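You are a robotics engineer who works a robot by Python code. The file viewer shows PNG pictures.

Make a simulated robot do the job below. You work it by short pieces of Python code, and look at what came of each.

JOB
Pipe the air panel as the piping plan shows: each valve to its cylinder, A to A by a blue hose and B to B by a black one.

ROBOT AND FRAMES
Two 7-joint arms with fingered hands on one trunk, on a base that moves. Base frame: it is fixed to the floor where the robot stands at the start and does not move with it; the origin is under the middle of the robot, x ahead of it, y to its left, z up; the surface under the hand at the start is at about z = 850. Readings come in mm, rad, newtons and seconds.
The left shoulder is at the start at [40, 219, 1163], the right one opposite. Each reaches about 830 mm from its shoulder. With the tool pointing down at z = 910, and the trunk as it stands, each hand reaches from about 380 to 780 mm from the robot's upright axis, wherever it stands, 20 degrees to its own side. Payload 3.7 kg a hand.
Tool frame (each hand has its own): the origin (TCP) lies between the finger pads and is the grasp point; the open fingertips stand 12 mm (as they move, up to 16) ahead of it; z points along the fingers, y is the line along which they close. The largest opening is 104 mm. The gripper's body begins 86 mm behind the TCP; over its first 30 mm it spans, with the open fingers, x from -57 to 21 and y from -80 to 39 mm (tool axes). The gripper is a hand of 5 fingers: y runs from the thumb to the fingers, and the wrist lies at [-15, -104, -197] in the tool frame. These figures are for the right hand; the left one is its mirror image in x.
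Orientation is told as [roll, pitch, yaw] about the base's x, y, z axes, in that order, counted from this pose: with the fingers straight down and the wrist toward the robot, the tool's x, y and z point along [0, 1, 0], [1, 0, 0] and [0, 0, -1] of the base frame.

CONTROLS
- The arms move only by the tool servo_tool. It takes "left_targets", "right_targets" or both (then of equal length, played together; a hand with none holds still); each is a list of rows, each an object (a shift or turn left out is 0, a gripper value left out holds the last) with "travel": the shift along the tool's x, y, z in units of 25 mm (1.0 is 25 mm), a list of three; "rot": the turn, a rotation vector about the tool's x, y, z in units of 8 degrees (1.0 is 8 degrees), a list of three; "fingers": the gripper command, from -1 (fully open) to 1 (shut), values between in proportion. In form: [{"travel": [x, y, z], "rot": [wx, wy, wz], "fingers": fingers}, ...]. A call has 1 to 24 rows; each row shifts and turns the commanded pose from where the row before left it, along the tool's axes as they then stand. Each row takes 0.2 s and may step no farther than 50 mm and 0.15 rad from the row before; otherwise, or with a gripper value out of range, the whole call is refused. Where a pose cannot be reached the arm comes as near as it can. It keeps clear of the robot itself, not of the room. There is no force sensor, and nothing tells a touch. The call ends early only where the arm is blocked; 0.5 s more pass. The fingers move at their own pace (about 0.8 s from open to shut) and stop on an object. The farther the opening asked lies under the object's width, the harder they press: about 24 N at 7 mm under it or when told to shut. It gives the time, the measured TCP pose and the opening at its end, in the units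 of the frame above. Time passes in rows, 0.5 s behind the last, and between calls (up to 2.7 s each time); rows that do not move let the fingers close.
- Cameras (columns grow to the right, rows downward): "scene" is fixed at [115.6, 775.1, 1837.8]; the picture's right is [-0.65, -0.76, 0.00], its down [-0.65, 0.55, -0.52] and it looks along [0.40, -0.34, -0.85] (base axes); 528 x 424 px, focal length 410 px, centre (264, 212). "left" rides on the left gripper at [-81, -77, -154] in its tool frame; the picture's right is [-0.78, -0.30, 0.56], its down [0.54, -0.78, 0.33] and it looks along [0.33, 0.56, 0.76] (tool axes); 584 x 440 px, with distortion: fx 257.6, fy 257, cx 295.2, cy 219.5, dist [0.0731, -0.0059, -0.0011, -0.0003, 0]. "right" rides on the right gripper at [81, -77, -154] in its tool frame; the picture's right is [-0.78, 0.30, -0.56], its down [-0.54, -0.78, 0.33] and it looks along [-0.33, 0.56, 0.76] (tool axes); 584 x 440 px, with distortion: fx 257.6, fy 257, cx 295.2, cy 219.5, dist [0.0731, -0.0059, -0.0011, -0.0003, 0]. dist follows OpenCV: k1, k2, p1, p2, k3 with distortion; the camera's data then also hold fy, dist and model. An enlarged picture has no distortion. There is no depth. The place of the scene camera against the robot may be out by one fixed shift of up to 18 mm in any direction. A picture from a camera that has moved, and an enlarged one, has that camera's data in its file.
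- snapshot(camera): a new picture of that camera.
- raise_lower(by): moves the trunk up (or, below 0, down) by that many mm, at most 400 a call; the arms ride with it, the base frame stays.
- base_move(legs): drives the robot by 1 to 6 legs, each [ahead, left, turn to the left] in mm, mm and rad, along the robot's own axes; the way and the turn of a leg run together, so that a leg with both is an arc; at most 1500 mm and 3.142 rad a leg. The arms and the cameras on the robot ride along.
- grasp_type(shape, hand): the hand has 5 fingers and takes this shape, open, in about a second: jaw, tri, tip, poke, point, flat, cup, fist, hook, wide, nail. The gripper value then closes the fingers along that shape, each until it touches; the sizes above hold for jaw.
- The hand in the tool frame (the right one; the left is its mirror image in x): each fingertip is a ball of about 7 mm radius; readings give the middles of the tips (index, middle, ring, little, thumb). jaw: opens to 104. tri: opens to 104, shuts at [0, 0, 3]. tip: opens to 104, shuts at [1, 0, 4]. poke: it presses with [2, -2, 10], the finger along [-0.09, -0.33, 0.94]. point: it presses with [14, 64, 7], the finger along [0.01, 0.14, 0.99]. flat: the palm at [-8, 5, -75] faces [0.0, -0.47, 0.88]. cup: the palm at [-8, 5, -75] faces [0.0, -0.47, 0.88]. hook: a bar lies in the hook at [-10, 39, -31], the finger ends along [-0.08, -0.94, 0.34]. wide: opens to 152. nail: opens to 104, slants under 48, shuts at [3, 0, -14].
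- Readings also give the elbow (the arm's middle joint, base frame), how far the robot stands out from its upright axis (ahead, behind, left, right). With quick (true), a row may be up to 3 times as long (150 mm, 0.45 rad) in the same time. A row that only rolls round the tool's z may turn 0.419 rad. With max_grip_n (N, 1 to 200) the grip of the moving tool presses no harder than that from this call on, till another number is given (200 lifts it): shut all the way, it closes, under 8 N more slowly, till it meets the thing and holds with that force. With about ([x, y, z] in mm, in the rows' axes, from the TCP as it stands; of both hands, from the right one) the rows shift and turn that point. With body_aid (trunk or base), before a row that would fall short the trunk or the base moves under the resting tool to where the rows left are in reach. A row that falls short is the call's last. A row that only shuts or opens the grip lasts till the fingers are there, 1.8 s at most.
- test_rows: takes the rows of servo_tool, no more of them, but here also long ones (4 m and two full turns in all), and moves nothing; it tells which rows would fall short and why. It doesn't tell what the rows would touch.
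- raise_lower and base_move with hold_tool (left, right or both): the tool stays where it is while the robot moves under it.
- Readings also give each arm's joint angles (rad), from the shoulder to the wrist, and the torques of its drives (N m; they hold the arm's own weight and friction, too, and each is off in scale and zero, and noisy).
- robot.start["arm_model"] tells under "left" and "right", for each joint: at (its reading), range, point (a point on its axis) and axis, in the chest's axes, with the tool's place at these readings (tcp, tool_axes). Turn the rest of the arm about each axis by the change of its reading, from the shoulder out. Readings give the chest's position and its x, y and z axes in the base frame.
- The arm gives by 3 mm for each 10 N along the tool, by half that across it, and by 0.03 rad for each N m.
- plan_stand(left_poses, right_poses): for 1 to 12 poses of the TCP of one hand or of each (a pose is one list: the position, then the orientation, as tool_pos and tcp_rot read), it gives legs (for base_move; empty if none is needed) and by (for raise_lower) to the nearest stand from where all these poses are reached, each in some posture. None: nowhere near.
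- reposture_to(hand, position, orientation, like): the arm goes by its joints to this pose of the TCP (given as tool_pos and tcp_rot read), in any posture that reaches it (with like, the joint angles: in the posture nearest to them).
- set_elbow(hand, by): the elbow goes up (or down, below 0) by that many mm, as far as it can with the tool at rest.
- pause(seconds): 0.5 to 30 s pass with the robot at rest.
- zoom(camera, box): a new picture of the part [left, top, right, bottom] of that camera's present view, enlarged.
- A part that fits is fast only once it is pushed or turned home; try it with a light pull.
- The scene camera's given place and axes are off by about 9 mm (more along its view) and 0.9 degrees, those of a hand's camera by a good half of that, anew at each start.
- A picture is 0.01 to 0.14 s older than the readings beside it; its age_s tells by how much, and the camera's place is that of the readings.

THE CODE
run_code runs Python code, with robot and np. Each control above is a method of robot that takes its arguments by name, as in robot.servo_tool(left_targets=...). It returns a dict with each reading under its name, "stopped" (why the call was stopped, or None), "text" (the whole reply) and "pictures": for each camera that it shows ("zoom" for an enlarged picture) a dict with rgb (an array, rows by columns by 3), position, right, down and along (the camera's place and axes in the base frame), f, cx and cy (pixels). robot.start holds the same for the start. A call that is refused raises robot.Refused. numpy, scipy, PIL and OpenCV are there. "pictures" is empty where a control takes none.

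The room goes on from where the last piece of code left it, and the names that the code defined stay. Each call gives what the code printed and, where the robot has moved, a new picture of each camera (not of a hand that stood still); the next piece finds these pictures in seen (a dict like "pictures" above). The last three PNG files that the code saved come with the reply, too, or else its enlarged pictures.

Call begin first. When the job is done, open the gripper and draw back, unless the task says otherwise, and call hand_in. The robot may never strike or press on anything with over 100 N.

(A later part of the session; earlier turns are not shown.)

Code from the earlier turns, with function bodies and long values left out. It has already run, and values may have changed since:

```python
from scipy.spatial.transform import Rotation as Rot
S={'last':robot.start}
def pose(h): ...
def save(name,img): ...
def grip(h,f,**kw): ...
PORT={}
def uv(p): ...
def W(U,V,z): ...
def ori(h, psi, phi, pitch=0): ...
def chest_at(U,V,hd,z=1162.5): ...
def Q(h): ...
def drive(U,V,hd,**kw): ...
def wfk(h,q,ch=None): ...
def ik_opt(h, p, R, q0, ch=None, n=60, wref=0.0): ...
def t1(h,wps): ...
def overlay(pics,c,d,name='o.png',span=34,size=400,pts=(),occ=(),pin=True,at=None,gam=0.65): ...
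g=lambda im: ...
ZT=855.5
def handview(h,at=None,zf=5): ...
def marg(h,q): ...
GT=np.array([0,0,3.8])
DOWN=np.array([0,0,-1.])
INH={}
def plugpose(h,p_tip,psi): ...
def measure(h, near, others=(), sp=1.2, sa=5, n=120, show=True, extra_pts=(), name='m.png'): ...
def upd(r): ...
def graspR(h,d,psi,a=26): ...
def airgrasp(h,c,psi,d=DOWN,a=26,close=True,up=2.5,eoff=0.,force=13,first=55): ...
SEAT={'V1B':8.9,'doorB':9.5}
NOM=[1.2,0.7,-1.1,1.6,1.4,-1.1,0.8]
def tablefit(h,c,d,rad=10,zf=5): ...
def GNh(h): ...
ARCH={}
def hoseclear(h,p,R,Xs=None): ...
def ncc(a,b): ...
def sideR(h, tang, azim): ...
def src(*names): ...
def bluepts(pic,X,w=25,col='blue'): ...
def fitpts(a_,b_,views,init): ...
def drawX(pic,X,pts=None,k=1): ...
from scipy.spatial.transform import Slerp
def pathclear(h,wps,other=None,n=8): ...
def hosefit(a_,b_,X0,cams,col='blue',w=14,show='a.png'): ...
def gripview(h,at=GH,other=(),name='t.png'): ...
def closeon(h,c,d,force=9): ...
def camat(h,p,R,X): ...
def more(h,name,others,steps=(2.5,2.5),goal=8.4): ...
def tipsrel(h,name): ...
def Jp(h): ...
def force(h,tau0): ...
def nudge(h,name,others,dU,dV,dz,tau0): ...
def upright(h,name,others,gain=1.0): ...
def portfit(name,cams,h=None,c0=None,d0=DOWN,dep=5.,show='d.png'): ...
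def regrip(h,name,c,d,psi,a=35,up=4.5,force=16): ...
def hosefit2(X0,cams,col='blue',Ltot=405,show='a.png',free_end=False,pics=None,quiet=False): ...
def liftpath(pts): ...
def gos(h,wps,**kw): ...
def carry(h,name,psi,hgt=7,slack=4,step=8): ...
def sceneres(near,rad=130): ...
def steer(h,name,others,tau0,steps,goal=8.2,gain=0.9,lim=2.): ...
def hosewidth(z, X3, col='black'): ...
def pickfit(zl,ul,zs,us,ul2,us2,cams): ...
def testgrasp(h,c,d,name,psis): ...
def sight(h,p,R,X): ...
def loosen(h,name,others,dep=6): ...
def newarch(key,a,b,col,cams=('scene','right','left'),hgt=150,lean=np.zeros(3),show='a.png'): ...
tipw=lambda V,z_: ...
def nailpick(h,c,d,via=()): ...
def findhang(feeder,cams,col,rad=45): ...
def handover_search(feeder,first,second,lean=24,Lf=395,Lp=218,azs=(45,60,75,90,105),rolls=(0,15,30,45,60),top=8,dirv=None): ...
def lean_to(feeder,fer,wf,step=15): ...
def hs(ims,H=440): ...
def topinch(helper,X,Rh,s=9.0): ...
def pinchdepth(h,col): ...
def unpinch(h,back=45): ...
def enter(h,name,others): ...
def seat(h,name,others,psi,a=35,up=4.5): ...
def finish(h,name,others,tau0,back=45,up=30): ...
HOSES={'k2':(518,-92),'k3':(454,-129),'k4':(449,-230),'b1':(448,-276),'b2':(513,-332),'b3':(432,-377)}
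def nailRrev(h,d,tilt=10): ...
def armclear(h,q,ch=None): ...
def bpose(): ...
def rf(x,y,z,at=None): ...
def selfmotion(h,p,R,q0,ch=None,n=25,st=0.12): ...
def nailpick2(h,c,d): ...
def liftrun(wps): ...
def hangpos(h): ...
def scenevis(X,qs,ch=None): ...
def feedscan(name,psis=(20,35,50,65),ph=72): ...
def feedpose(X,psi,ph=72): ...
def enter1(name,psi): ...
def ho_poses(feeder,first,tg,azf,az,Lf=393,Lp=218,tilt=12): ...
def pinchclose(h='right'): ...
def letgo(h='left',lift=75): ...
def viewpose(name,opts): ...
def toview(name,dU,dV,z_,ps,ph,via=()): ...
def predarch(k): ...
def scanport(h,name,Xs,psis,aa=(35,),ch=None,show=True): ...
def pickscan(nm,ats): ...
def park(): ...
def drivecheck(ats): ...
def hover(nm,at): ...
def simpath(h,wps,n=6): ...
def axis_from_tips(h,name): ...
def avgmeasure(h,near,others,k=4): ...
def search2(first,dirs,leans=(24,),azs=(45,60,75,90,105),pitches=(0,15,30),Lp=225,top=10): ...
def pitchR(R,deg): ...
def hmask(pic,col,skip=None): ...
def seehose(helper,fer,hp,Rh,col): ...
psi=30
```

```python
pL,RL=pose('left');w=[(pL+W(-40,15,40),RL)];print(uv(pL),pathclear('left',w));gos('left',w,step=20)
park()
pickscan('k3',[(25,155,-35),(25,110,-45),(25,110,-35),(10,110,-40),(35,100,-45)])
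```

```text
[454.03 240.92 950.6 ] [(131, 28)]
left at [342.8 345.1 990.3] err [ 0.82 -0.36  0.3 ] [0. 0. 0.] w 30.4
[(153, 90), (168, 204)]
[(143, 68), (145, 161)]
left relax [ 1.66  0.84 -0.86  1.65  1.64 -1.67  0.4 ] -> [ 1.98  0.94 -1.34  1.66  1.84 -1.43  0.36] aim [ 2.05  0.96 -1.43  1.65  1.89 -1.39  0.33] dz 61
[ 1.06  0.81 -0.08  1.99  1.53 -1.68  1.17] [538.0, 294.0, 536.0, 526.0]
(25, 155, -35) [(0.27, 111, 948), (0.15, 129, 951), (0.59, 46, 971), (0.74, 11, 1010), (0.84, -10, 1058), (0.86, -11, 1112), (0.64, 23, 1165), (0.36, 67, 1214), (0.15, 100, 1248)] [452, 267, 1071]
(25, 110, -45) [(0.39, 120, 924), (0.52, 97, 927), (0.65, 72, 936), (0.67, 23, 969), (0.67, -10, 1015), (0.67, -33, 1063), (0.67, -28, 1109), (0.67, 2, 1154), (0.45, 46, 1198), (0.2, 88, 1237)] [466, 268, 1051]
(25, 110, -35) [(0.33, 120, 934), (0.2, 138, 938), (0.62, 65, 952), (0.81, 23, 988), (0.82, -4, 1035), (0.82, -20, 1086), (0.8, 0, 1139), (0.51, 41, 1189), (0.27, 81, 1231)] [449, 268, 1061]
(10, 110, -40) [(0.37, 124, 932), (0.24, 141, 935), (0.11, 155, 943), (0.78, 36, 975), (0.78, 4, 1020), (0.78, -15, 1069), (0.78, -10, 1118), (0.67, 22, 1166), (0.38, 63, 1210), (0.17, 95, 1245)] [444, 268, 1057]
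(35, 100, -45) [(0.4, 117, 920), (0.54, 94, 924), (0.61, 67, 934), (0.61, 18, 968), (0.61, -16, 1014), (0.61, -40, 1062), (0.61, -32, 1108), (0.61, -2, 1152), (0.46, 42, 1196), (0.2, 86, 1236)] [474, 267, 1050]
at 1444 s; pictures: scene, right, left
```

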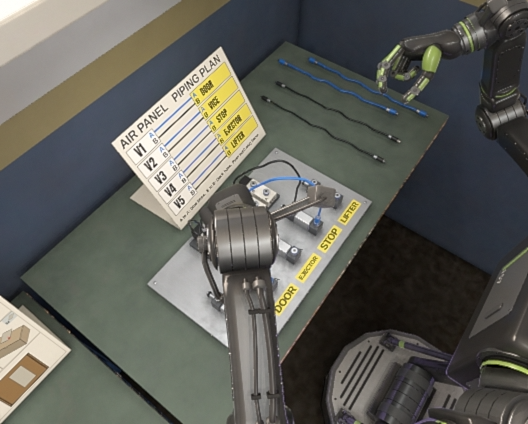

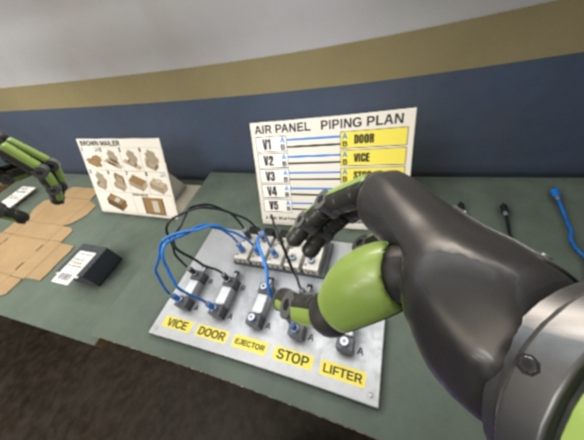

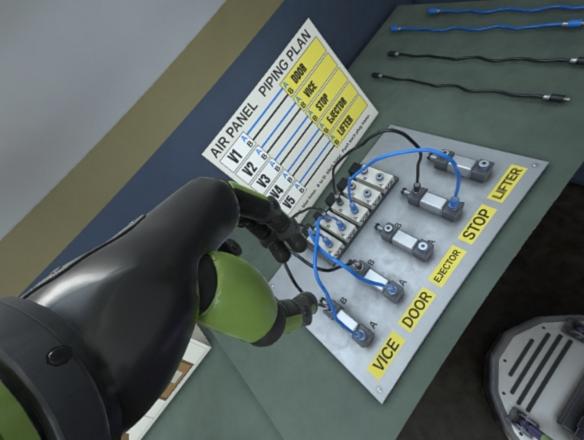

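```python
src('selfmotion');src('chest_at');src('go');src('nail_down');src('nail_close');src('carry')
pickscan('k3',[(10,110,-40,1280),(25,130,-35,1280),(0,105,-30,1230),(0,105,-30,1280),(-10,105,-45,1230),(0,105,-20,1230)])
print(S['last']['chest position'],robot.start.keys())
```

```text
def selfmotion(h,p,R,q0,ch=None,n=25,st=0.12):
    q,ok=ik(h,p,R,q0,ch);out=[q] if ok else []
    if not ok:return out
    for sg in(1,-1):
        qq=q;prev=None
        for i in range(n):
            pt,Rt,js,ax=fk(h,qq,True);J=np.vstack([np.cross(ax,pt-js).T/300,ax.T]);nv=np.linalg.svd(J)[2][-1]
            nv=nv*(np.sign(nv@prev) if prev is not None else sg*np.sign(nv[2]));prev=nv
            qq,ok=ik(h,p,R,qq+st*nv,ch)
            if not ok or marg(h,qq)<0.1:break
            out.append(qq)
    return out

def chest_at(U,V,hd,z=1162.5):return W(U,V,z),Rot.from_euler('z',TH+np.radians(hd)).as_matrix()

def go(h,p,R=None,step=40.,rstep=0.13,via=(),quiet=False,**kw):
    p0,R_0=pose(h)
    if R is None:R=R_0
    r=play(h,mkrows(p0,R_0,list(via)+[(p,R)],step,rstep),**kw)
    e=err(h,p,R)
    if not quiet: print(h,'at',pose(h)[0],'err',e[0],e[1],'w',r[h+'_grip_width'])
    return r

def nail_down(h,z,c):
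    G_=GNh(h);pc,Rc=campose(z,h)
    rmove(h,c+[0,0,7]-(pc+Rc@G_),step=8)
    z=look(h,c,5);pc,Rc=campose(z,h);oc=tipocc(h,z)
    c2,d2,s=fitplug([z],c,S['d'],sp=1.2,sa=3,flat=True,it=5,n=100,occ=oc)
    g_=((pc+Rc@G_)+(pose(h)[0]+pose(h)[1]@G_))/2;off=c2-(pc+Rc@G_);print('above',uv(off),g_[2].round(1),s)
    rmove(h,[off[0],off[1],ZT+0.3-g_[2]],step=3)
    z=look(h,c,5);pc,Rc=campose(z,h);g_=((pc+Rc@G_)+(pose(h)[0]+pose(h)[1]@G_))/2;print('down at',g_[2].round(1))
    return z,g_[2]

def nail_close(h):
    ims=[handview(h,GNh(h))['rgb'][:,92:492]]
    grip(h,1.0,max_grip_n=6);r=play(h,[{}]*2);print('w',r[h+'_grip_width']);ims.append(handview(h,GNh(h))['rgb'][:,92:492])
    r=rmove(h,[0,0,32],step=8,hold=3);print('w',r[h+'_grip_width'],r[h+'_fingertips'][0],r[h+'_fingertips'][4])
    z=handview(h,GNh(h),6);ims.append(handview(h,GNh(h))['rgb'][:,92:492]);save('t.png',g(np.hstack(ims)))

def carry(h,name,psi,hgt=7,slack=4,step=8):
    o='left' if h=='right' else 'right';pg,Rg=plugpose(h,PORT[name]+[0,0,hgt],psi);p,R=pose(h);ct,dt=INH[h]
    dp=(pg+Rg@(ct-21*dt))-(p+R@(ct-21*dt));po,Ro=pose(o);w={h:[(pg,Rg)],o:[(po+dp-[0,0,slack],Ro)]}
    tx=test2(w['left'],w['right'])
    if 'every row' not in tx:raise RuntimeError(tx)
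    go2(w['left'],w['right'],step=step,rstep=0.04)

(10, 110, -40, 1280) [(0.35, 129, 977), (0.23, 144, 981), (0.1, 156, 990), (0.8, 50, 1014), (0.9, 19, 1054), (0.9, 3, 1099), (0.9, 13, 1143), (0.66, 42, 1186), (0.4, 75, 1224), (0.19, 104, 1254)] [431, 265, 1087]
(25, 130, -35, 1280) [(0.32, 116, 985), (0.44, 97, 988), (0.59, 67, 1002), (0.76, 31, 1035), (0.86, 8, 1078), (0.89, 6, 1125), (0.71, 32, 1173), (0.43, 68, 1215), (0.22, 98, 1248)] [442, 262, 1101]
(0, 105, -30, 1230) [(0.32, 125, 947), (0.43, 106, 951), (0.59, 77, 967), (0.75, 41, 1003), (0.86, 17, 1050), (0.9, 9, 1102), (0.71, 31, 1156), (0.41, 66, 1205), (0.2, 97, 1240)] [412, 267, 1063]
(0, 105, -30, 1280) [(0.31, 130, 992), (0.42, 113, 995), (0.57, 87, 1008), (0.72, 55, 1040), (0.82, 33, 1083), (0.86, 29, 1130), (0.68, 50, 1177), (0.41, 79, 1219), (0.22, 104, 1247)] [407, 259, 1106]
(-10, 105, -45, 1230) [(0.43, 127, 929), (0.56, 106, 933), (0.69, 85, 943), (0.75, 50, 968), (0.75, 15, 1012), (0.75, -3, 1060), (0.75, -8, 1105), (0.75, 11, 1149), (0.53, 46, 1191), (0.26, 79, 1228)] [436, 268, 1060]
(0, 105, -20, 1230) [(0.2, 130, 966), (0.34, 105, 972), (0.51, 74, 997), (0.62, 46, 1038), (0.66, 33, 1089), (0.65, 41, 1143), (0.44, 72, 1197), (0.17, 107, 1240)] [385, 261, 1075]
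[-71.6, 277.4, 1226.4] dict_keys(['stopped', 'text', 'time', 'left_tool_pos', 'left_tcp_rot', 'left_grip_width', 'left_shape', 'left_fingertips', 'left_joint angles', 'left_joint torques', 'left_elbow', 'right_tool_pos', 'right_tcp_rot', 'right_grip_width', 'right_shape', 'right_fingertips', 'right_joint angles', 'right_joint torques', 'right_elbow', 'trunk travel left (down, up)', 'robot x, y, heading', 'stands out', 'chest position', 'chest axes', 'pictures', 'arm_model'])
at 1444 s; pictures: none, as the robot has not moved
```

```python
print(S['last']['trunk travel left (down, up)'],S['last']['stands out'])
pickscan('k3',[(0,105,-27,1270),(-10,105,-27,1270)])
pickscan('k4',[(0,105,-35,1270),(10,100,-45,1250),(0,100,-40,1230)])
drivecheck([(-5,200,-14),(0,105,-28),(0,105,-35)])
```

```text
[-465.0, 6.0] [538.0, 294.0, 536.0, 526.0]
(0, 105, -27, 1270) [(0.26, 132, 988), (0.15, 146, 991), (0.56, 83, 1008), (0.7, 53, 1043), (0.78, 34, 1087), (0.8, 33, 1136), (0.59, 57, 1186), (0.33, 88, 1227), (0.16, 109, 1251)] [399, 260, 1099]
(-10, 105, -27, 1270) [(0.26, 134, 991), (0.15, 148, 995), (0.55, 87, 1011), (0.69, 58, 1046), (0.78, 40, 1090), (0.79, 39, 1138), (0.59, 62, 1187), (0.32, 93, 1228), (0.15, 112, 1251)] [391, 258, 1101]
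(0, 105, -35, 1270) [(0.21, 169, 1012), (0.11, 196, 1015), (0.46, 91, 1030), (0.59, 54, 1061), (0.65, 39, 1102), (0.66, 59, 1148), (0.51, 102, 1195), (0.21, 150, 1234)] [398, 161, 1091]
(10, 100, -45, 1250) [(0.34, 150, 967), (0.46, 116, 971), (0.56, 84, 980), (0.75, 29, 1010), (0.87, -3, 1053), (0.94, 3, 1101), (0.82, 42, 1150), (0.51, 92, 1197), (0.24, 142, 1236)] [441, 167, 1065]
(0, 100, -40, 1230) [(0.26, 165, 962), (0.15, 196, 966), (0.57, 72, 983), (0.72, 26, 1019), (0.81, 4, 1065), (0.84, 18, 1116), (0.64, 62, 1167), (0.34, 116, 1214), (0.11, 161, 1247)] [430, 167, 1065]
(-5, 200, -14) [('left', [501.0, 277.0, 1273.0], 'minV', 241, 'arm', 259, 'hand', 176), ('right', [364.0, -100.0, 1291.0], 'minV', -375, 'arm', 512, 'hand', 391)]
(0, 105, -28) [('left', [509.0, 57.0, 1273.0], 'minV', 15, 'arm', 175, 'hand', 231), ('right', [285.0, -275.0, 1291.0], 'minV', -485, 'arm', 596, 'hand', 559)]
(0, 105, -35) [('left', [500.0, -4.0, 1273.0], 'minV', -50, 'arm', 176, 'hand', 276), ('right', [236.0, -307.0, 1291.0], 'minV', -482, 'arm', 612, 'hand', 604)]
at 1444 s; pictures: none, as the robot has not moved
```

```python
pickscan('k3',[(-10,105,-22,1230)])
def elbowfix(h,minc=40,minm=0.25,quiet=False):
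    p,R=pose(h);q0=Q(h);c0=min(armclear(h,q0)[0]);z0=wfk(h,q0)[2][3][2]
    if c0>=minc:return c0
    qs=[q for q in selfmotion(h,p,R,q0,st=0.06,n=30) if marg(h,q)>=minm and wfk(h,q)[2][3][2]>z0]
    if not qs:return c0
    qs.sort(key=lambda q:wfk(h,q)[2][3][2]);good=[q for q in qs if min(armclear(h,q)[0])>=minc+15];q=good[0] if good else qs[-1]
    dz=wfk(h,q)[2][3][2]-z0
    if dz>8:upd(robot.set_elbow(hand=h,by=float(dz)))
    c1=min(armclear(h,Q(h))[0])
    if not quiet:print(' elbow up %.0f: clearance'%dz,c0,'->',c1)
    return c1
def gosafe(h,w,n=4,step=25,minc=45,**kw):
    p0,R0_=pose(h);sl=Slerp([0,1],Rot.from_matrix([R0_,w[1]]))
    tx=t1(h,[w])
    if 'every row' not in tx:raise RuntimeError(tx)
    for t in np.linspace(0,1,n+1)[1:]:
        gos(h,[(p0+(w[0]-p0)*t,sl(t).as_matrix())],step=step,quiet=True,**kw);c_=elbowfix(h,minc)
        if c_<12:raise RuntimeError('arm near hoses')
    print(uv(pose(h)[0]).round(),Q(h).round(2),armclear(h,Q(h)))
def hover2(nm,at,mid=None):
    b=bpose();drive(*(mid or ((at[0]+b[0])/2,(at[1]+b[1])/2+10,at[2]/2)));r=drive(*at)
    if r['stopped']:raise RuntimeError('bump')
    upd(robot.grasp_type(shape='nail',hand='left'));grip('left',0.55)
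    U,V=HOSES[nm];c=W(U,V,ZT);d=W(-1,0,0);Rn=nailRrev('left',d);wps=[(W(U+10,V+15,1150),ori('left',-80,0)),(c+[0,0,60]-Rn@GNh('left'),Rn)]
    print(t1('left',wps),pathclear('left',wps))
    gosafe('left',wps[0],2,30);gosafe('left',wps[1],4)
    z,c,d,s=tablefit('left',c,d,14);print(uv(c),uv(d),s);overlay([z],c,d,size=450,span=50);return c,d
drivecheck([(-10,205,-11),(-10,105,-22)])
```

```text
(-10, 105, -22, 1230) [(0.23, 130, 966), (0.33, 114, 969), (0.51, 82, 991), (0.63, 53, 1029), (0.7, 36, 1077), (0.7, 38, 1131), (0.51, 64, 1185), (0.22, 101, 1232)] [376, 261, 1065]
(-10, 205, -11) [('left', [491.0, 308.0, 1273.0], 'minV', 274, 'arm', 277, 'hand', 186), ('right', [374.0, -76.0, 1291.0], 'minV', -363, 'arm', 500, 'hand', 369)]
(-10, 105, -22) [('left', [501.0, 111.0, 1273.0], 'minV', 71, 'arm', 194, 'hand', 203), ('right', [313.0, -244.0, 1291.0], 'minV', -483, 'arm', 588, 'hand', 522)]
at 1444 s; pictures: none, as the robot has not moved
```

```python
c,d=hover2('k3',(-10,108,-22))
```

```text
base [ -7.21 201.43] -11.0 None
base [-12.19 110.  ] -21.7 None
every row is in reach [(149, 195), (148, 182)]
[ 462. -115. 1149.] [ 1.76  0.36 -1.45  1.46  1.66 -1.12  0.12] ([166, 178], [420, 275, 1288])
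[ 457. -130.  903.] [ 1.4   0.31 -1.74  1.48  1.19 -0.7   0.08] ([65, 61], [420, 257, 1171])
[ 455.28 -124.71  855.5 ] [-1. -0.  0.] [0.35]
at 1458 s; pictures: scene, right, left, o.png
```

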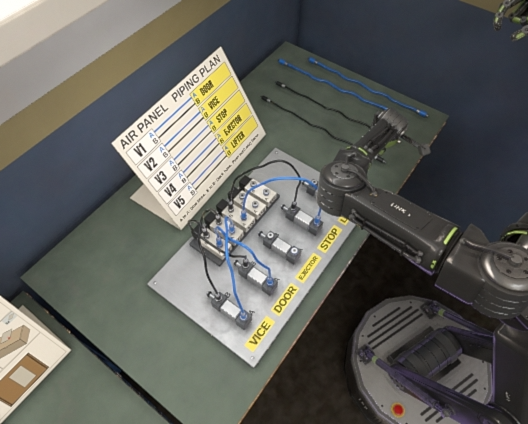

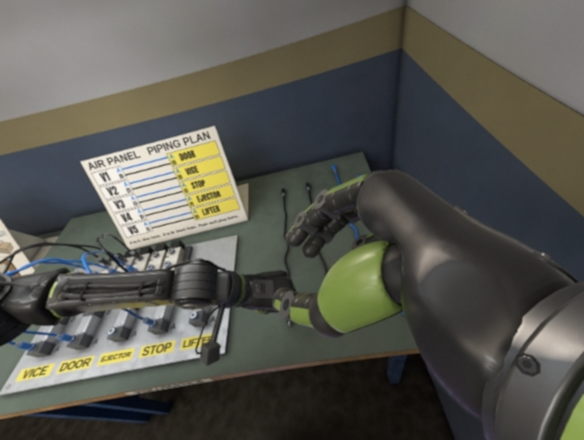

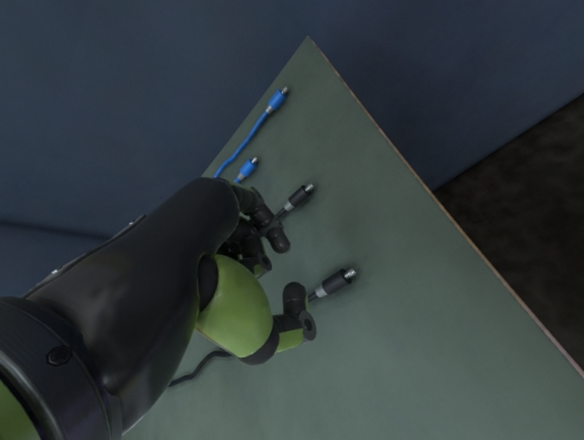

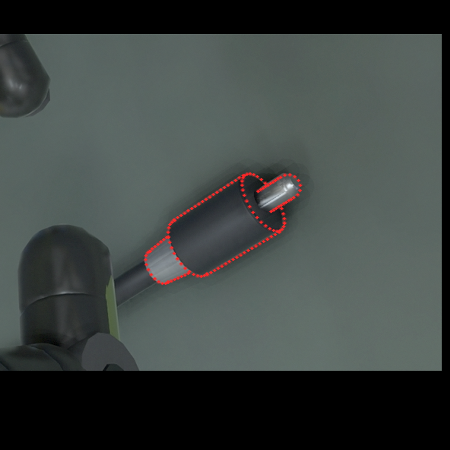

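```python
nailpick2('left',c,d);print(armclear('left',Q('left')))
```

```text
left at [477.  -13.9 871. ] err [-0.16 -0.91  0.49] [-0.19  0.04  0.01] w 23.4
[ 456.45 -125.94  855.5 ] [-1.  0.  0.] [0.31] ([55, 45], [417, 258, 1152])
above [-0.67 -0.24 -7.97] 862.9 [0.36]
down at 857.4
w 9.1
w 9.0 [-4.8, 8.3, -13.7] [-2.3, -15.8, -14.6]
([56, 47], [417, 258, 1154])
at 1465 s; pictures: scene, left, t.png
```

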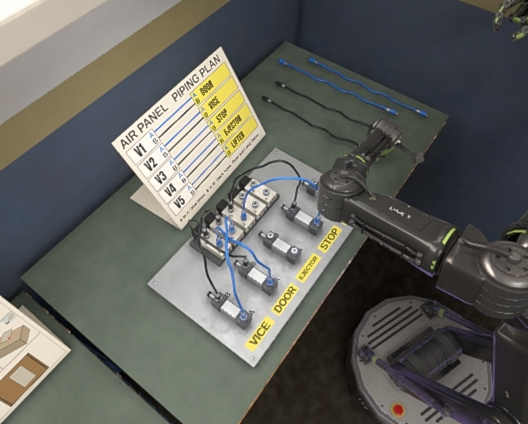

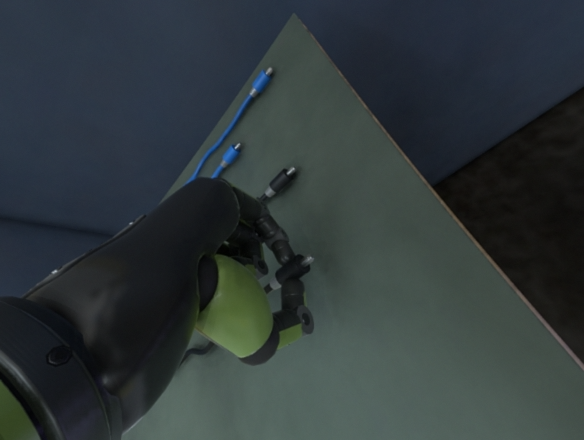

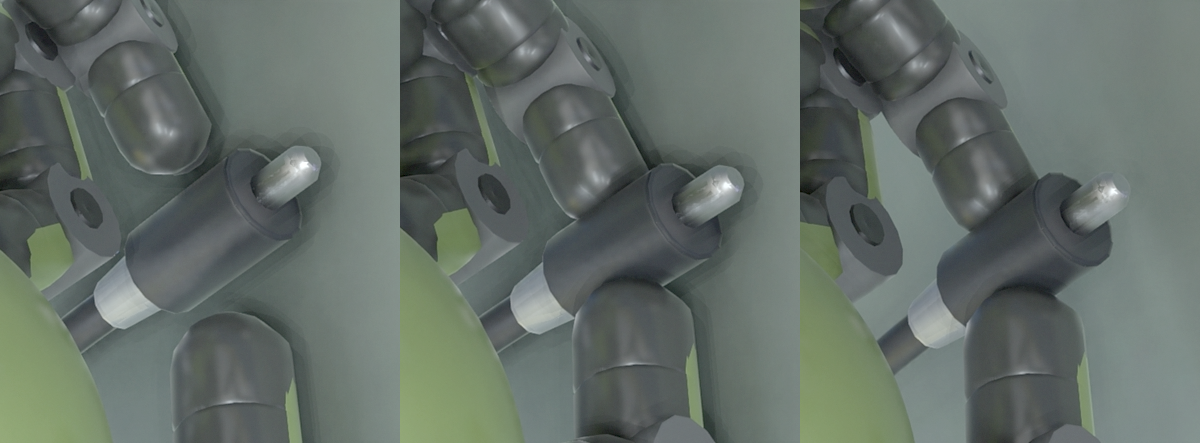

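```python
U,V=456,-126
wps=liftpath([(U+30,V,1000,-88,15),(U+70,V,1130,-78,40),(U+110,V,1220,-58,55),(U+130,V+10,1320,-40,65),(U+130,V+30,1420,-20,72)])
print(t1('left',wps),pathclear('left',wps));print(simpath('left',wps))
```

```text
every row is in reach [(206, 172), (206, 191), (245, 221), (247, 228), (262, 261)]
[(0.68, 51, 343, [422, 246, 1192]), (0.36, 82, 376, [405, 179, 1241]), (0.34, 132, 416, [414, 209, 1262]), (0.49, 139, 410, [422, 278, 1285]), (0.6, 172, 409, [405, 339, 1340])]
at 1465 s; pictures: scene
```

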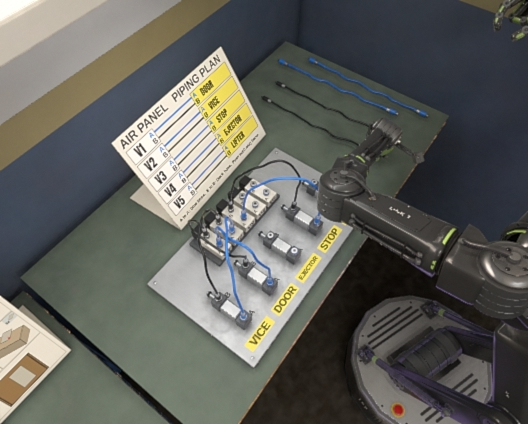

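```python
liftrun(wps)
```

```text
[ 487. -127. 1001.] 8.3 [ 1.45  0.27 -1.46  1.09  1.91 -1.06 -0.39] ([74, 75], [420, 243, 1187])
[ 528. -126. 1128.] 8.3 [ 1.6   0.05 -1.3   0.37  2.22 -1.49 -0.41] ([132, 140], [403, 175, 1241])
[ 563. -126. 1220.] 8.3 [ 1.64  0.18 -1.19  0.5   2.25 -1.33  0.01] ([134, 144], [416, 216, 1258])
[ 587. -115. 1320.] 8.3 [ 1.73  0.37 -1.23  0.81  2.24 -1.04  0.48] ([161, 172], [423, 277, 1283])
[ 586.  -97. 1420.] 8.3 [ 1.97  0.54 -1.42  1.15  2.04 -0.72  1.12] ([216, 228], [405, 337, 1337])
at 1475 s; pictures: scene, left, t.png
```

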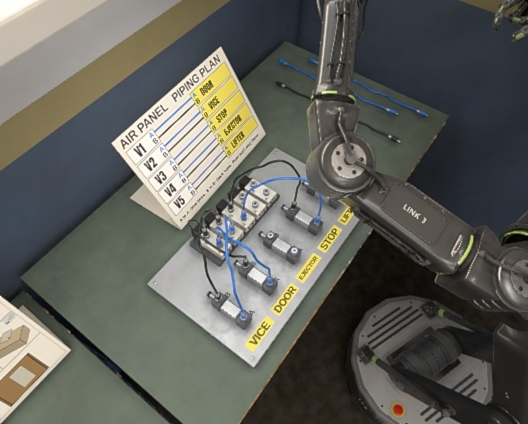

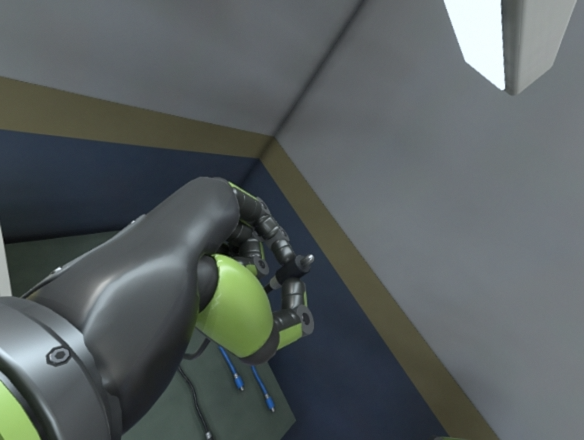

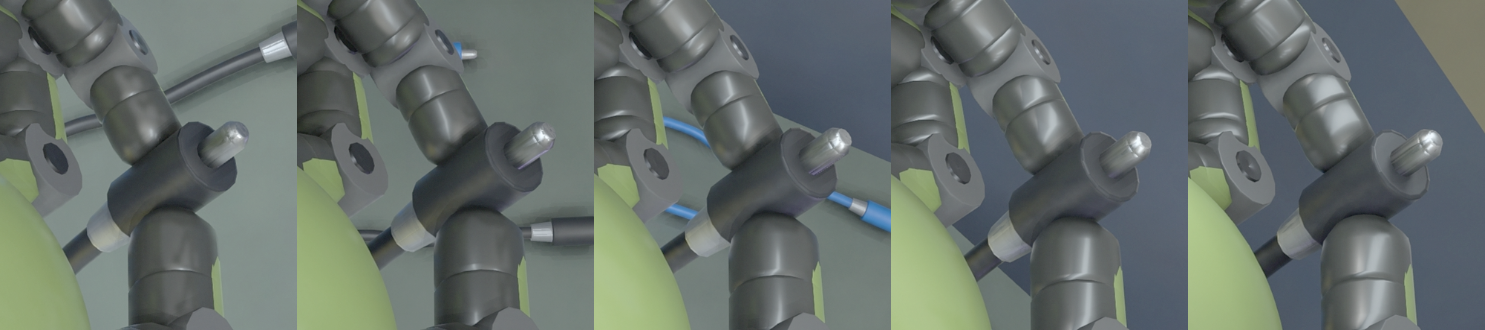

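```python
w=(W(640,70,1420),ori('left',8,72));print(t1('left',[w]),simpath('left',[w]))
for at in [(12,175,-11),(30,237,0)]:
    ch=chest_at(*at,1228);q,ok=ik_opt('left',*w,Q('left'),ch);print(at,ok,round(marg('left',q),2))
gos('left',[w],step=16,rstep=0.05)
drive(12,175,-11,hold_tool='left');drive(30,237,0,hold_tool='left')
print(uv(pose('left')[0]),S['last']['left_grip_width'],Q('left'))
feedscan('V4B')
```

```text
every row is in reach [(0.74, 211, 436, [352, 463, 1347])]
(12, 175, -11) True 0.87
(30, 237, 0) True 0.51
left at [ 605.4  216.2 1420.2] err [ 1.05 -0.07 -0.2 ] [-0.18  0.36  0.12] w 8.3
base [ 14.93 176.94] -11.1 None
base [ 27.33 237.31] 0.1 None
[ 637.63   68.06 1419.6 ] 8.3 [ 2.11  0.13 -1.63  1.1   1.57 -0.56  1.86]
20 [(1174, 0.26, 18, 89), (1177, 0.37, 7, 83), (1190, 0.52, -7, 95), (1222, 0.69, -20, 135), (1265, 0.82, -25, 186), (1313, 0.89, -25, 228), (1361, 0.86, -18, 255), (1406, 0.53, -5, 271), (1439, 0.27, 10, 278), (1452, 0.15, 18, 280)]
35 [(1165, 0.17, 59, 99), (1172, 0.33, 40, 83), (1199, 0.53, 21, 100), (1240, 0.7, 8, 146), (1290, 0.8, 4, 202), (1342, 0.64, 7, 245), (1393, 0.47, 18, 273), (1440, 0.3, 38, 287)]
50 [(1168, 0.14, 89, 107), (1188, 0.35, 60, 91), (1224, 0.52, 39, 114), (1272, 0.63, 27, 163), (1325, 0.51, 26, 220), (1378, 0.33, 34, 267), (1427, 0.18, 55, 289)]
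65 [(1186, 0.12, 106, 119), (1212, 0.3, 74, 108), (1250, 0.38, 53, 131), (1298, 0.42, 40, 176), (1348, 0.33, 36, 229), (1397, 0.18, 45, 283)]
at 1484 s; pictures: scene, right, left
```

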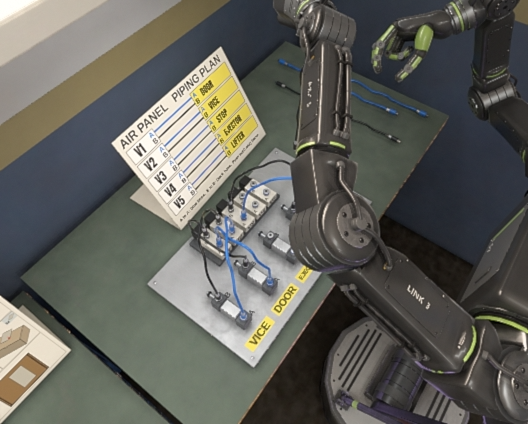

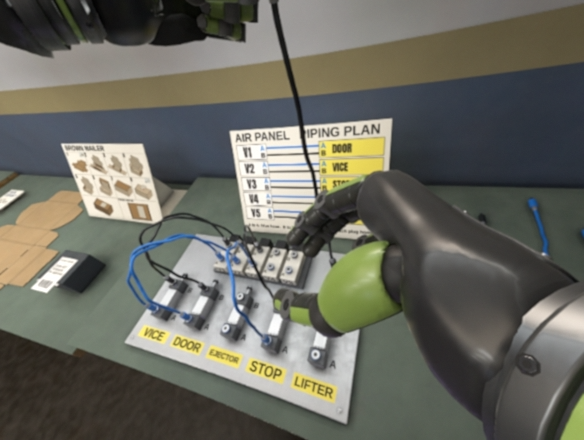

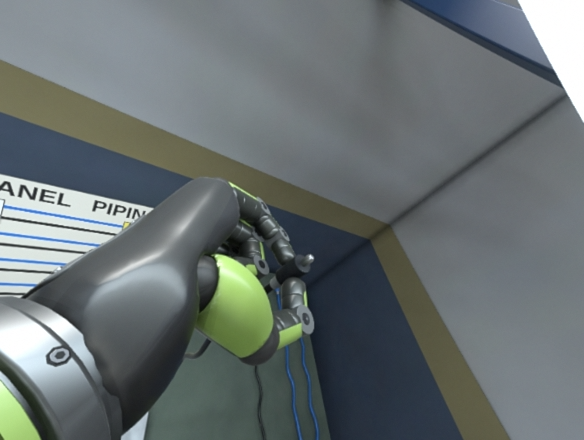

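```python
def valvescan(name,psis,ch=None):
    for psi in psis:
        o=[]
        for a,P_ in((46,PORT[name]+W(-3,-22,66)),(38,PORT[name]+[0,0,18]),(36,PORT[name]+[0,0,14])):
            R=graspR('right',DOWN,psi,a);p=P_-R@GT;q,ok=ik_opt('right',p,R,np.array(NOM),ch);o.append((int(hoseclear('right',p,R).min()),int(hoseclear('right',p,R).argmin()),round(float(marg('right',q)),2) if ok else None,min(armclear('right',q,ch)[0]),int(wfk('right',q,ch)[2][3][2])))
        print(psi,o)
valvescan('V4B',(15,25,35,45,55))
Xh=PORT['V4B']+W(-3,-25,66);wf=feedpose(Xh,52);w1=feedpose(W(690,150,990),32)
print(t1('left',[w1,wf]),simpath('left',[w1,wf]))
gos('left',[w1,wf],step=10,rstep=0.04)
upd(robot.set_elbow(hand='left',by=float(1215-S['last']['left_elbow'][2])));upd(robot.pause(seconds=2))
print(Q('left'),armclear('left',Q('left')),S['last']['left_grip_width'])
```

```text
15 [(47, 0, 0.7, 104, 1108), (6, 10, 0.61, 63, 1104), (-1, 10, 0.61, 58, 1105)]
25 [(47, 0, 0.53, 119, 1126), (20, 10, 0.44, 77, 1120), (13, 10, 0.47, 73, 1118)]
35 [(47, 0, None, 93, 1182), (34, 0, None, 43, 1171), (27, 10, None, 53, 1164)]
45 [(46, 0, None, 109, 1167), (34, 0, None, 68, 1153), (34, 1, None, 54, 1158)]
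55 [(44, 1, None, 106, 1171), (30, 1, None, 72, 1155), (30, 1, None, 69, 1154)]
every row is in reach [(0.49, 278, 254, [326, 461, 1414]), (0.26, 305, 283, [305, 488, 1437])]
left at [ 629.5  375.7 1413.5] err [-1.1  -0.12  1.45] [-0.05 -0.39 -0.06] w 8.3
[ 1.5  -0.21 -0.38  1.27 -0.14 -1.51  1.8 ] ([123, 135], [379, 376, 1215]) 7.2
at 1493 s; pictures: scene, left
```

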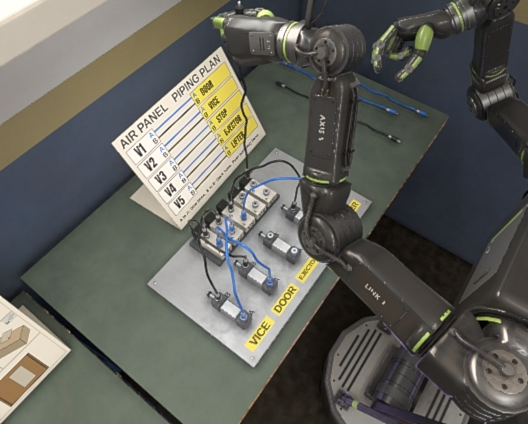

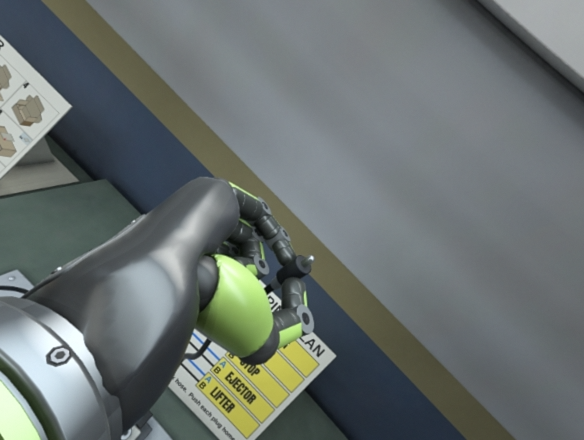

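```python
save('t.png',g(handview('left',GNh('left'),5)['rgb']));print(S['last']['left_fingertips'])
for at in [(38,237,0),(38,200,0),(38,170,0),(38,200,10),(38,237,10),(38,170,10)]:
    ch=chest_at(*at,1228);print(at);valvescan('V4B',(30,38),ch)
    qs=sorted(selfmotion('left',*pose('left'),Q('left'),ch),key=lambda q:wfk('left',q,ch)[2][3][2])
    print('  L',[(int(wfk('left',q,ch)[2][3][2]),round(float(marg('left',q)),2),scenevis(PORT['V4B'],{'left':q},ch)) for q in qs[::4]])
```

```text
[[-4.3, 7.9, -12.7], [8.7, -4.5, -54.4], [25.2, -5.5, -61.1], [35.7, -6.7, -65.9], [-2.5, -16.0, -14.8]]
(38, 237, 0)
30 [(47, 0, 0.35, 119, 1141), (27, 10, 0.25, 79, 1138), (20, 10, 0.32, 77, 1131)]
38 [(47, 0, None, 81, 1192), (34, 0, None, 38, 1176), (32, 10, None, 44, 1171)]
  L [(1208, 0.14, 89), (1233, 0.32, 57), (1271, 0.47, 39), (1318, 0.58, 31), (1369, 0.45, 30), (1417, 0.3, 42), (1459, 0.18, 71)]
(38, 200, 0)
30 [(47, 0, 0.25, 122, 1151), (27, 10, None, 79, 1150), (20, 10, None, 75, 1150)]
38 [(47, 0, None, 98, 1184), (34, 0, None, 86, 1149), (32, 10, None, 79, 1152)]
  L [(1194, 0.1, 115), (1209, 0.3, 75), (1241, 0.48, 51), (1285, 0.55, 40), (1334, 0.57, 36), (1385, 0.41, 41), (1432, 0.27, 59), (1473, 0.15, 94)]
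(38, 170, 0)
30 [(47, 0, None, 122, 1164), (27, 10, None, 79, 1155), (20, 10, None, 77, 1151)]
38 [(47, 0, None, 128, 1161), (34, 0, None, 73, 1163), (32, 10, None, 84, 1135)]
  L [(1189, 0.15, 119), (1203, 0.36, 80), (1234, 0.48, 56), (1277, 0.56, 46), (1326, 0.61, 44), (1377, 0.45, 48), (1425, 0.3, 65), (1468, 0.17, 98)]
(38, 200, 10)
30 [(47, 0, 0.8, 132, 1105), (27, 10, 0.72, 93, 1097), (20, 10, 0.73, 89, 1102)]
38 [(47, 0, 0.53, 133, 1124), (34, 0, 0.49, 97, 1119), (32, 10, 0.53, 95, 1117)]
  L [(1223, 0.09, 107), (1251, 0.26, 84), (1292, 0.39, 71), (1339, 0.47, 69), (1387, 0.46, 75), (1431, 0.33, 96), (1465, 0.23, 131)]
(38, 237, 10)
30 [(47, 0, 0.84, 129, 1100), (27, 10, 0.8, 91, 1096), (20, 10, 0.81, 87, 1096)]
38 [(47, 0, 0.56, 129, 1121), (34, 0, 0.56, 93, 1109), (32, 10, 0.6, 91, 1107)]
  L [(1237, 0.05, 98)]
(38, 170, 10)
30 [(47, 0, 0.73, 133, 1106), (27, 10, 0.65, 94, 1104), (20, 10, 0.66, 90, 1104)]
38 [(47, 0, 0.47, 137, 1133), (34, 0, 0.38, 98, 1127), (32, 10, 0.43, 95, 1124)]
  L [(1217, 0.15, 112), (1244, 0.32, 88), (1284, 0.46, 76), (1332, 0.55, 74), (1381, 0.49, 81), (1427, 0.35, 101), (1465, 0.24, 136)]
at 1494 s; pictures: t.png
```

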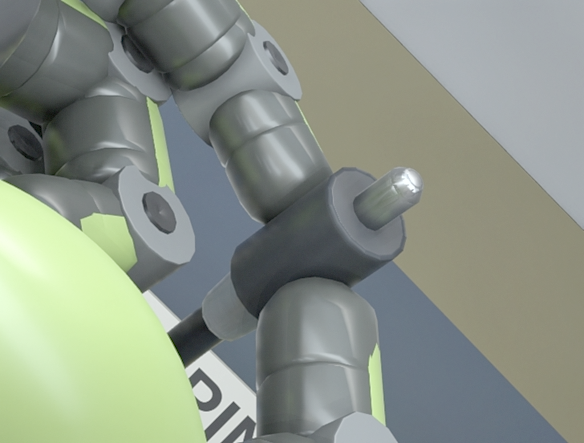

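```python
drive(33,200,10,hold_tool='left')
print(uv(pose('left')[0]),S['last']['left_grip_width'],Q('left'),armclear('left',Q('left')))
psi=36
upd(robot.grasp_type(shape='tri',hand='right'));grip('right',0.25)
c0=hangpos('left');Rg=graspR('right',DOWN,psi,46);e=Rg@np.array([np.cos(np.radians(46)),0,np.sin(np.radians(46))])
wps=[(W(620,90,1130),Rg),(c0-e*65-Rg@GT+[0,0,5],Rg)]
print(uv(c0),t1('right',wps),pathclear('right',wps),simpath('right',wps))
```

```text
base [ 34.52 198.39] 10.1 None
[ 699.01  219.88 1413.5 ] 7.2 [ 1.52 -0.31 -0.37  1.18 -0.07 -1.41  1.77] ([151, 163], [351, 365, 1223])
[683.39 232.5  975.7 ] right hand would fall short: row 2 (row 2: the arm is stretched; short by 21.0 mm and 0.0 rad; no clear posture reaches the last pose from here; it does with the base 100.0 mm ahead and 0.0 to the left; it does with the tool turne [(175, 119), (202, 105)] [(0.37, 284, 172, [380, -137, 1100]), (-1.0, 167, 233, [424, -14, 1154])]
at 1498 s; pictures: scene, right
```

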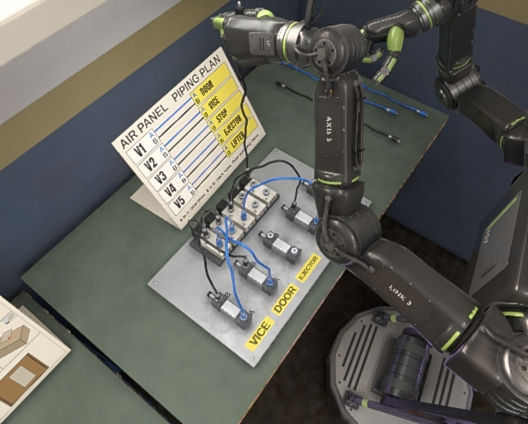

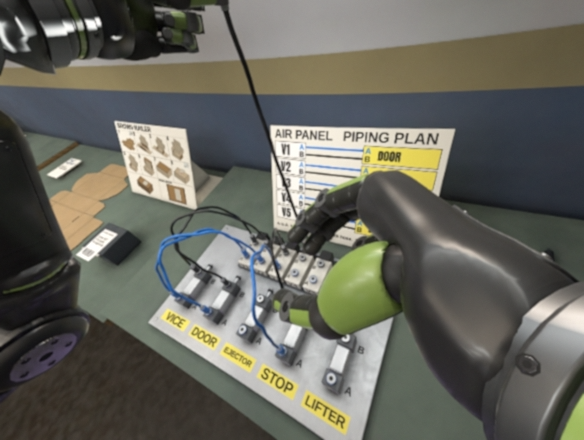

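```python
for psi in (32,36):
    Rg=graspR('right',DOWN,psi,46);e=Rg@np.array([np.cos(np.radians(46)),0,np.sin(np.radians(46))])
    wps=[(W(620,90,1130),Rg),(W(675,165,1020),Rg),(c0-e*40-Rg@GT+[0,0,3],Rg)]
    print(psi,uv(wps[-1][0]),t1('right',wps)[:120],pathclear('right',wps),simpath('right',wps))
    Ri=graspR('right',DOWN,psi,36);print(t1('right',wps+[(c0-Rg@GT,Rg),(PORT['V4B']+[0,0,8]-Ri@GT,Ri)])[:150])
```

```text
32 [706.03 196.26 981.34] every row is in reach [(175, 119), (200, 94), (220, 86)] [(0.37, 285, 171, [374, -144, 1092]), (0.46, 191, 225, [389, -77, 1074]), (0.55, 156, 256, [408, -31, 1102])]
every row is in reach
36 [708.51 197.92 981.34] every row is in reach [(175, 119), (201, 94), (221, 85)] [(0.37, 284, 172, [380, -137, 1100]), (0.42, 191, 229, [397, -69, 1087]), (0.16, 151, 262, [424, -4, 1152])]
every row is in reach
at 1498 s; pictures: scene
```

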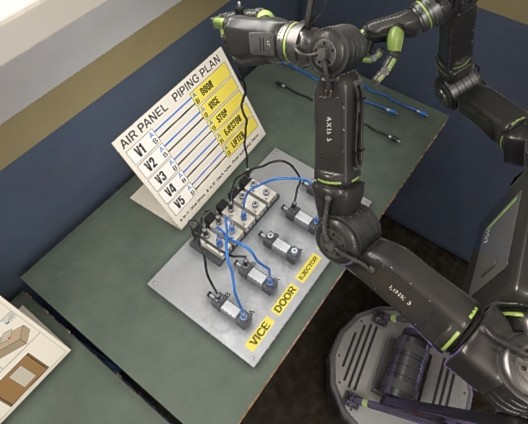

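```python
psi=33;Rg=graspR('right',DOWN,psi,46)
gos('right',[(W(620,90,1130),Rg),(W(678,160,1005),Rg)],step=25);upd(robot.pause(seconds=1.5))
c,d=findhang('left',['right','scene'],'black')
```

```text
right at [ 621.4  310.6 1004.3] err [1.21 1.88 0.7 ] [ 0.08 -0.   -0.04] w 35.9
[684.04 231.85 982.7 ] [-0.   -0.03 -1.  ] [0.47, 0.29] [0.1 0.1] offset [ -15.   12. -431.]
at 1504 s; pictures: scene, right, f.png
```

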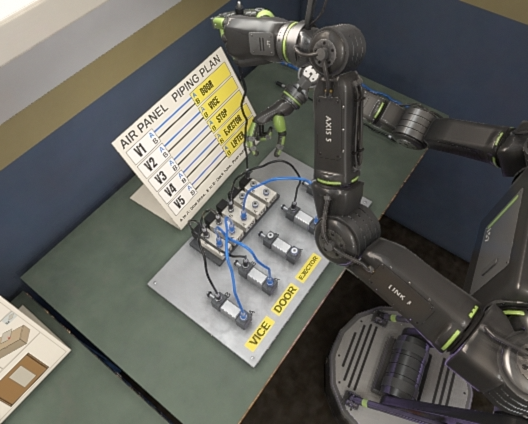

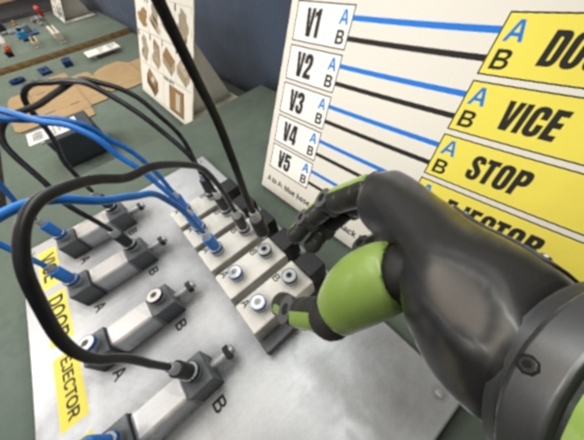

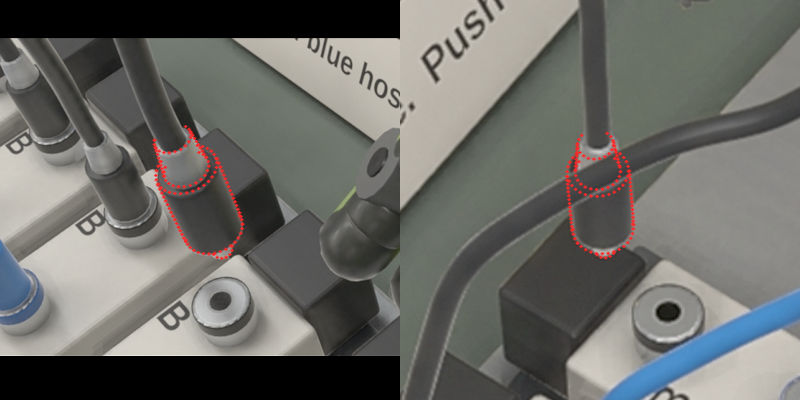

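```python
r=airgrasp('right',c,psi,DOWN,a=46,eoff=-0.3,up=2.0,force=9,first=36);print(r is not None,S['last']['right_grip_width'],INH['right']);r=None
```

```text
right at [641.8 358.4 984.1] err [-1.9  -1.34  1.24] [ 0.2  -0.04  0.08] w 36.0
[684.99 232.25 981.66] [ 0.01 -0.03 -1.  ] [0.45]
[684.14 232.77 982.49] [ 0.   -0.05 -1.  ] [0.44]
off e,y,d [-0.   0.9  3.2] [0.46]
off e,y,d [ 0.9 -0.1  1.1] [0.46]
[[7.6, 5.8, 2.9], [-9.6, 10.6, 3.8], [-25.0, -3.8, -65.8], [-36.9, -5.7, -69.9], [0.1, -12.1, 2.1]]
right in hand [-2.99  2.06  3.57] [-0.65 -0.12  0.75] a=41.2 [0.44] w 7.7
True 7.7 (array([-2.99,  2.06,  3.57]), array([-0.65, -0.12,  0.75]))
at 1511 s; pictures: scene, right, o.png, ih_right.png
```

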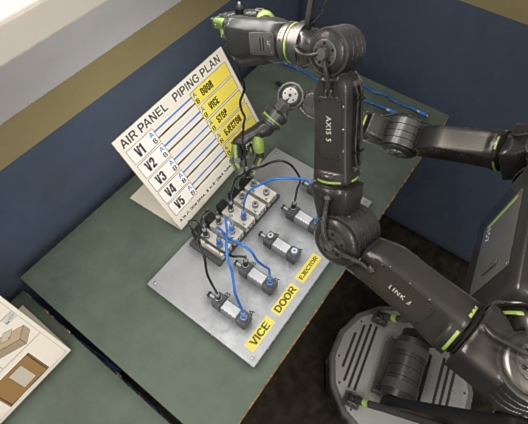

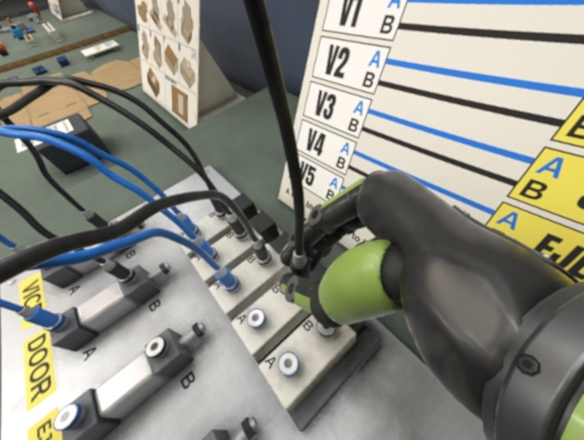

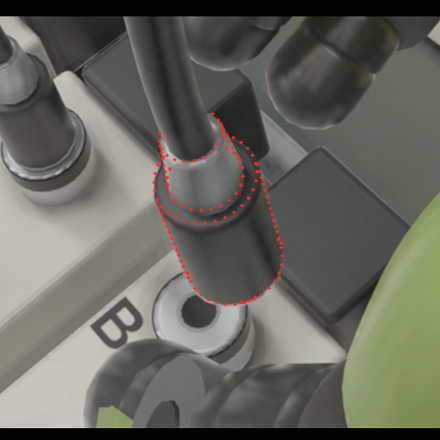

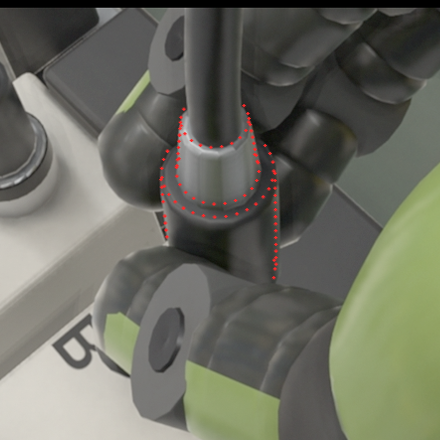

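```python
w=plugpose('right',PORT['V4B']+[0,0,7],psi);print(hoseclear('right',*w),simpath('right',[w]))
carry('right','V4B',psi,slack=7);c,d,p,R=measure('right',PORT['V4B'],['scene']);print(S['last']['right_fingertips'],S['last']['left_grip_width'])
```

```text
[ 32  38  56  55  71  67  77  78  97 101  34  78] [(0.6, 97, 240, [377, -21, 1048])]
left [ 691.  246. 1369.] err [ 0.4  0.3 -1.3] [ 0.1 -0.   0. ] w 7.1 [ 1.41 -0.11 -0.6   1.39  0.09 -1.43  1.93]
right [682. 256. 943.] err [ 1.3  0.3 -0.3] [-0.3 -0.1 -0.1] w 5.2 [ 0.9   0.21 -0.41  0.89  1.29 -1.07 -0.17]
 reg right [ 0.15  0.53 -1.65] ['V4A', 'v4A', 'v3B', 'V5A', 'v5A', 'v3A'] res 0.6
right in hand [-4.64  4.57  5.65] [-0.64 -0.07  0.77] [0.35, 0.19] w 5.2 | tip-port [2.77 2.16 3.32] tilt [2.  3.2]
[[9.5, 4.7, 5.0], [-9.6, 10.6, 3.8], [-25.0, -3.8, -65.8], [-36.9, -5.7, -69.9], [-0.3, -11.9, 3.5]] 7.1
at 1513 s; pictures: scene, right, left, m.png
```

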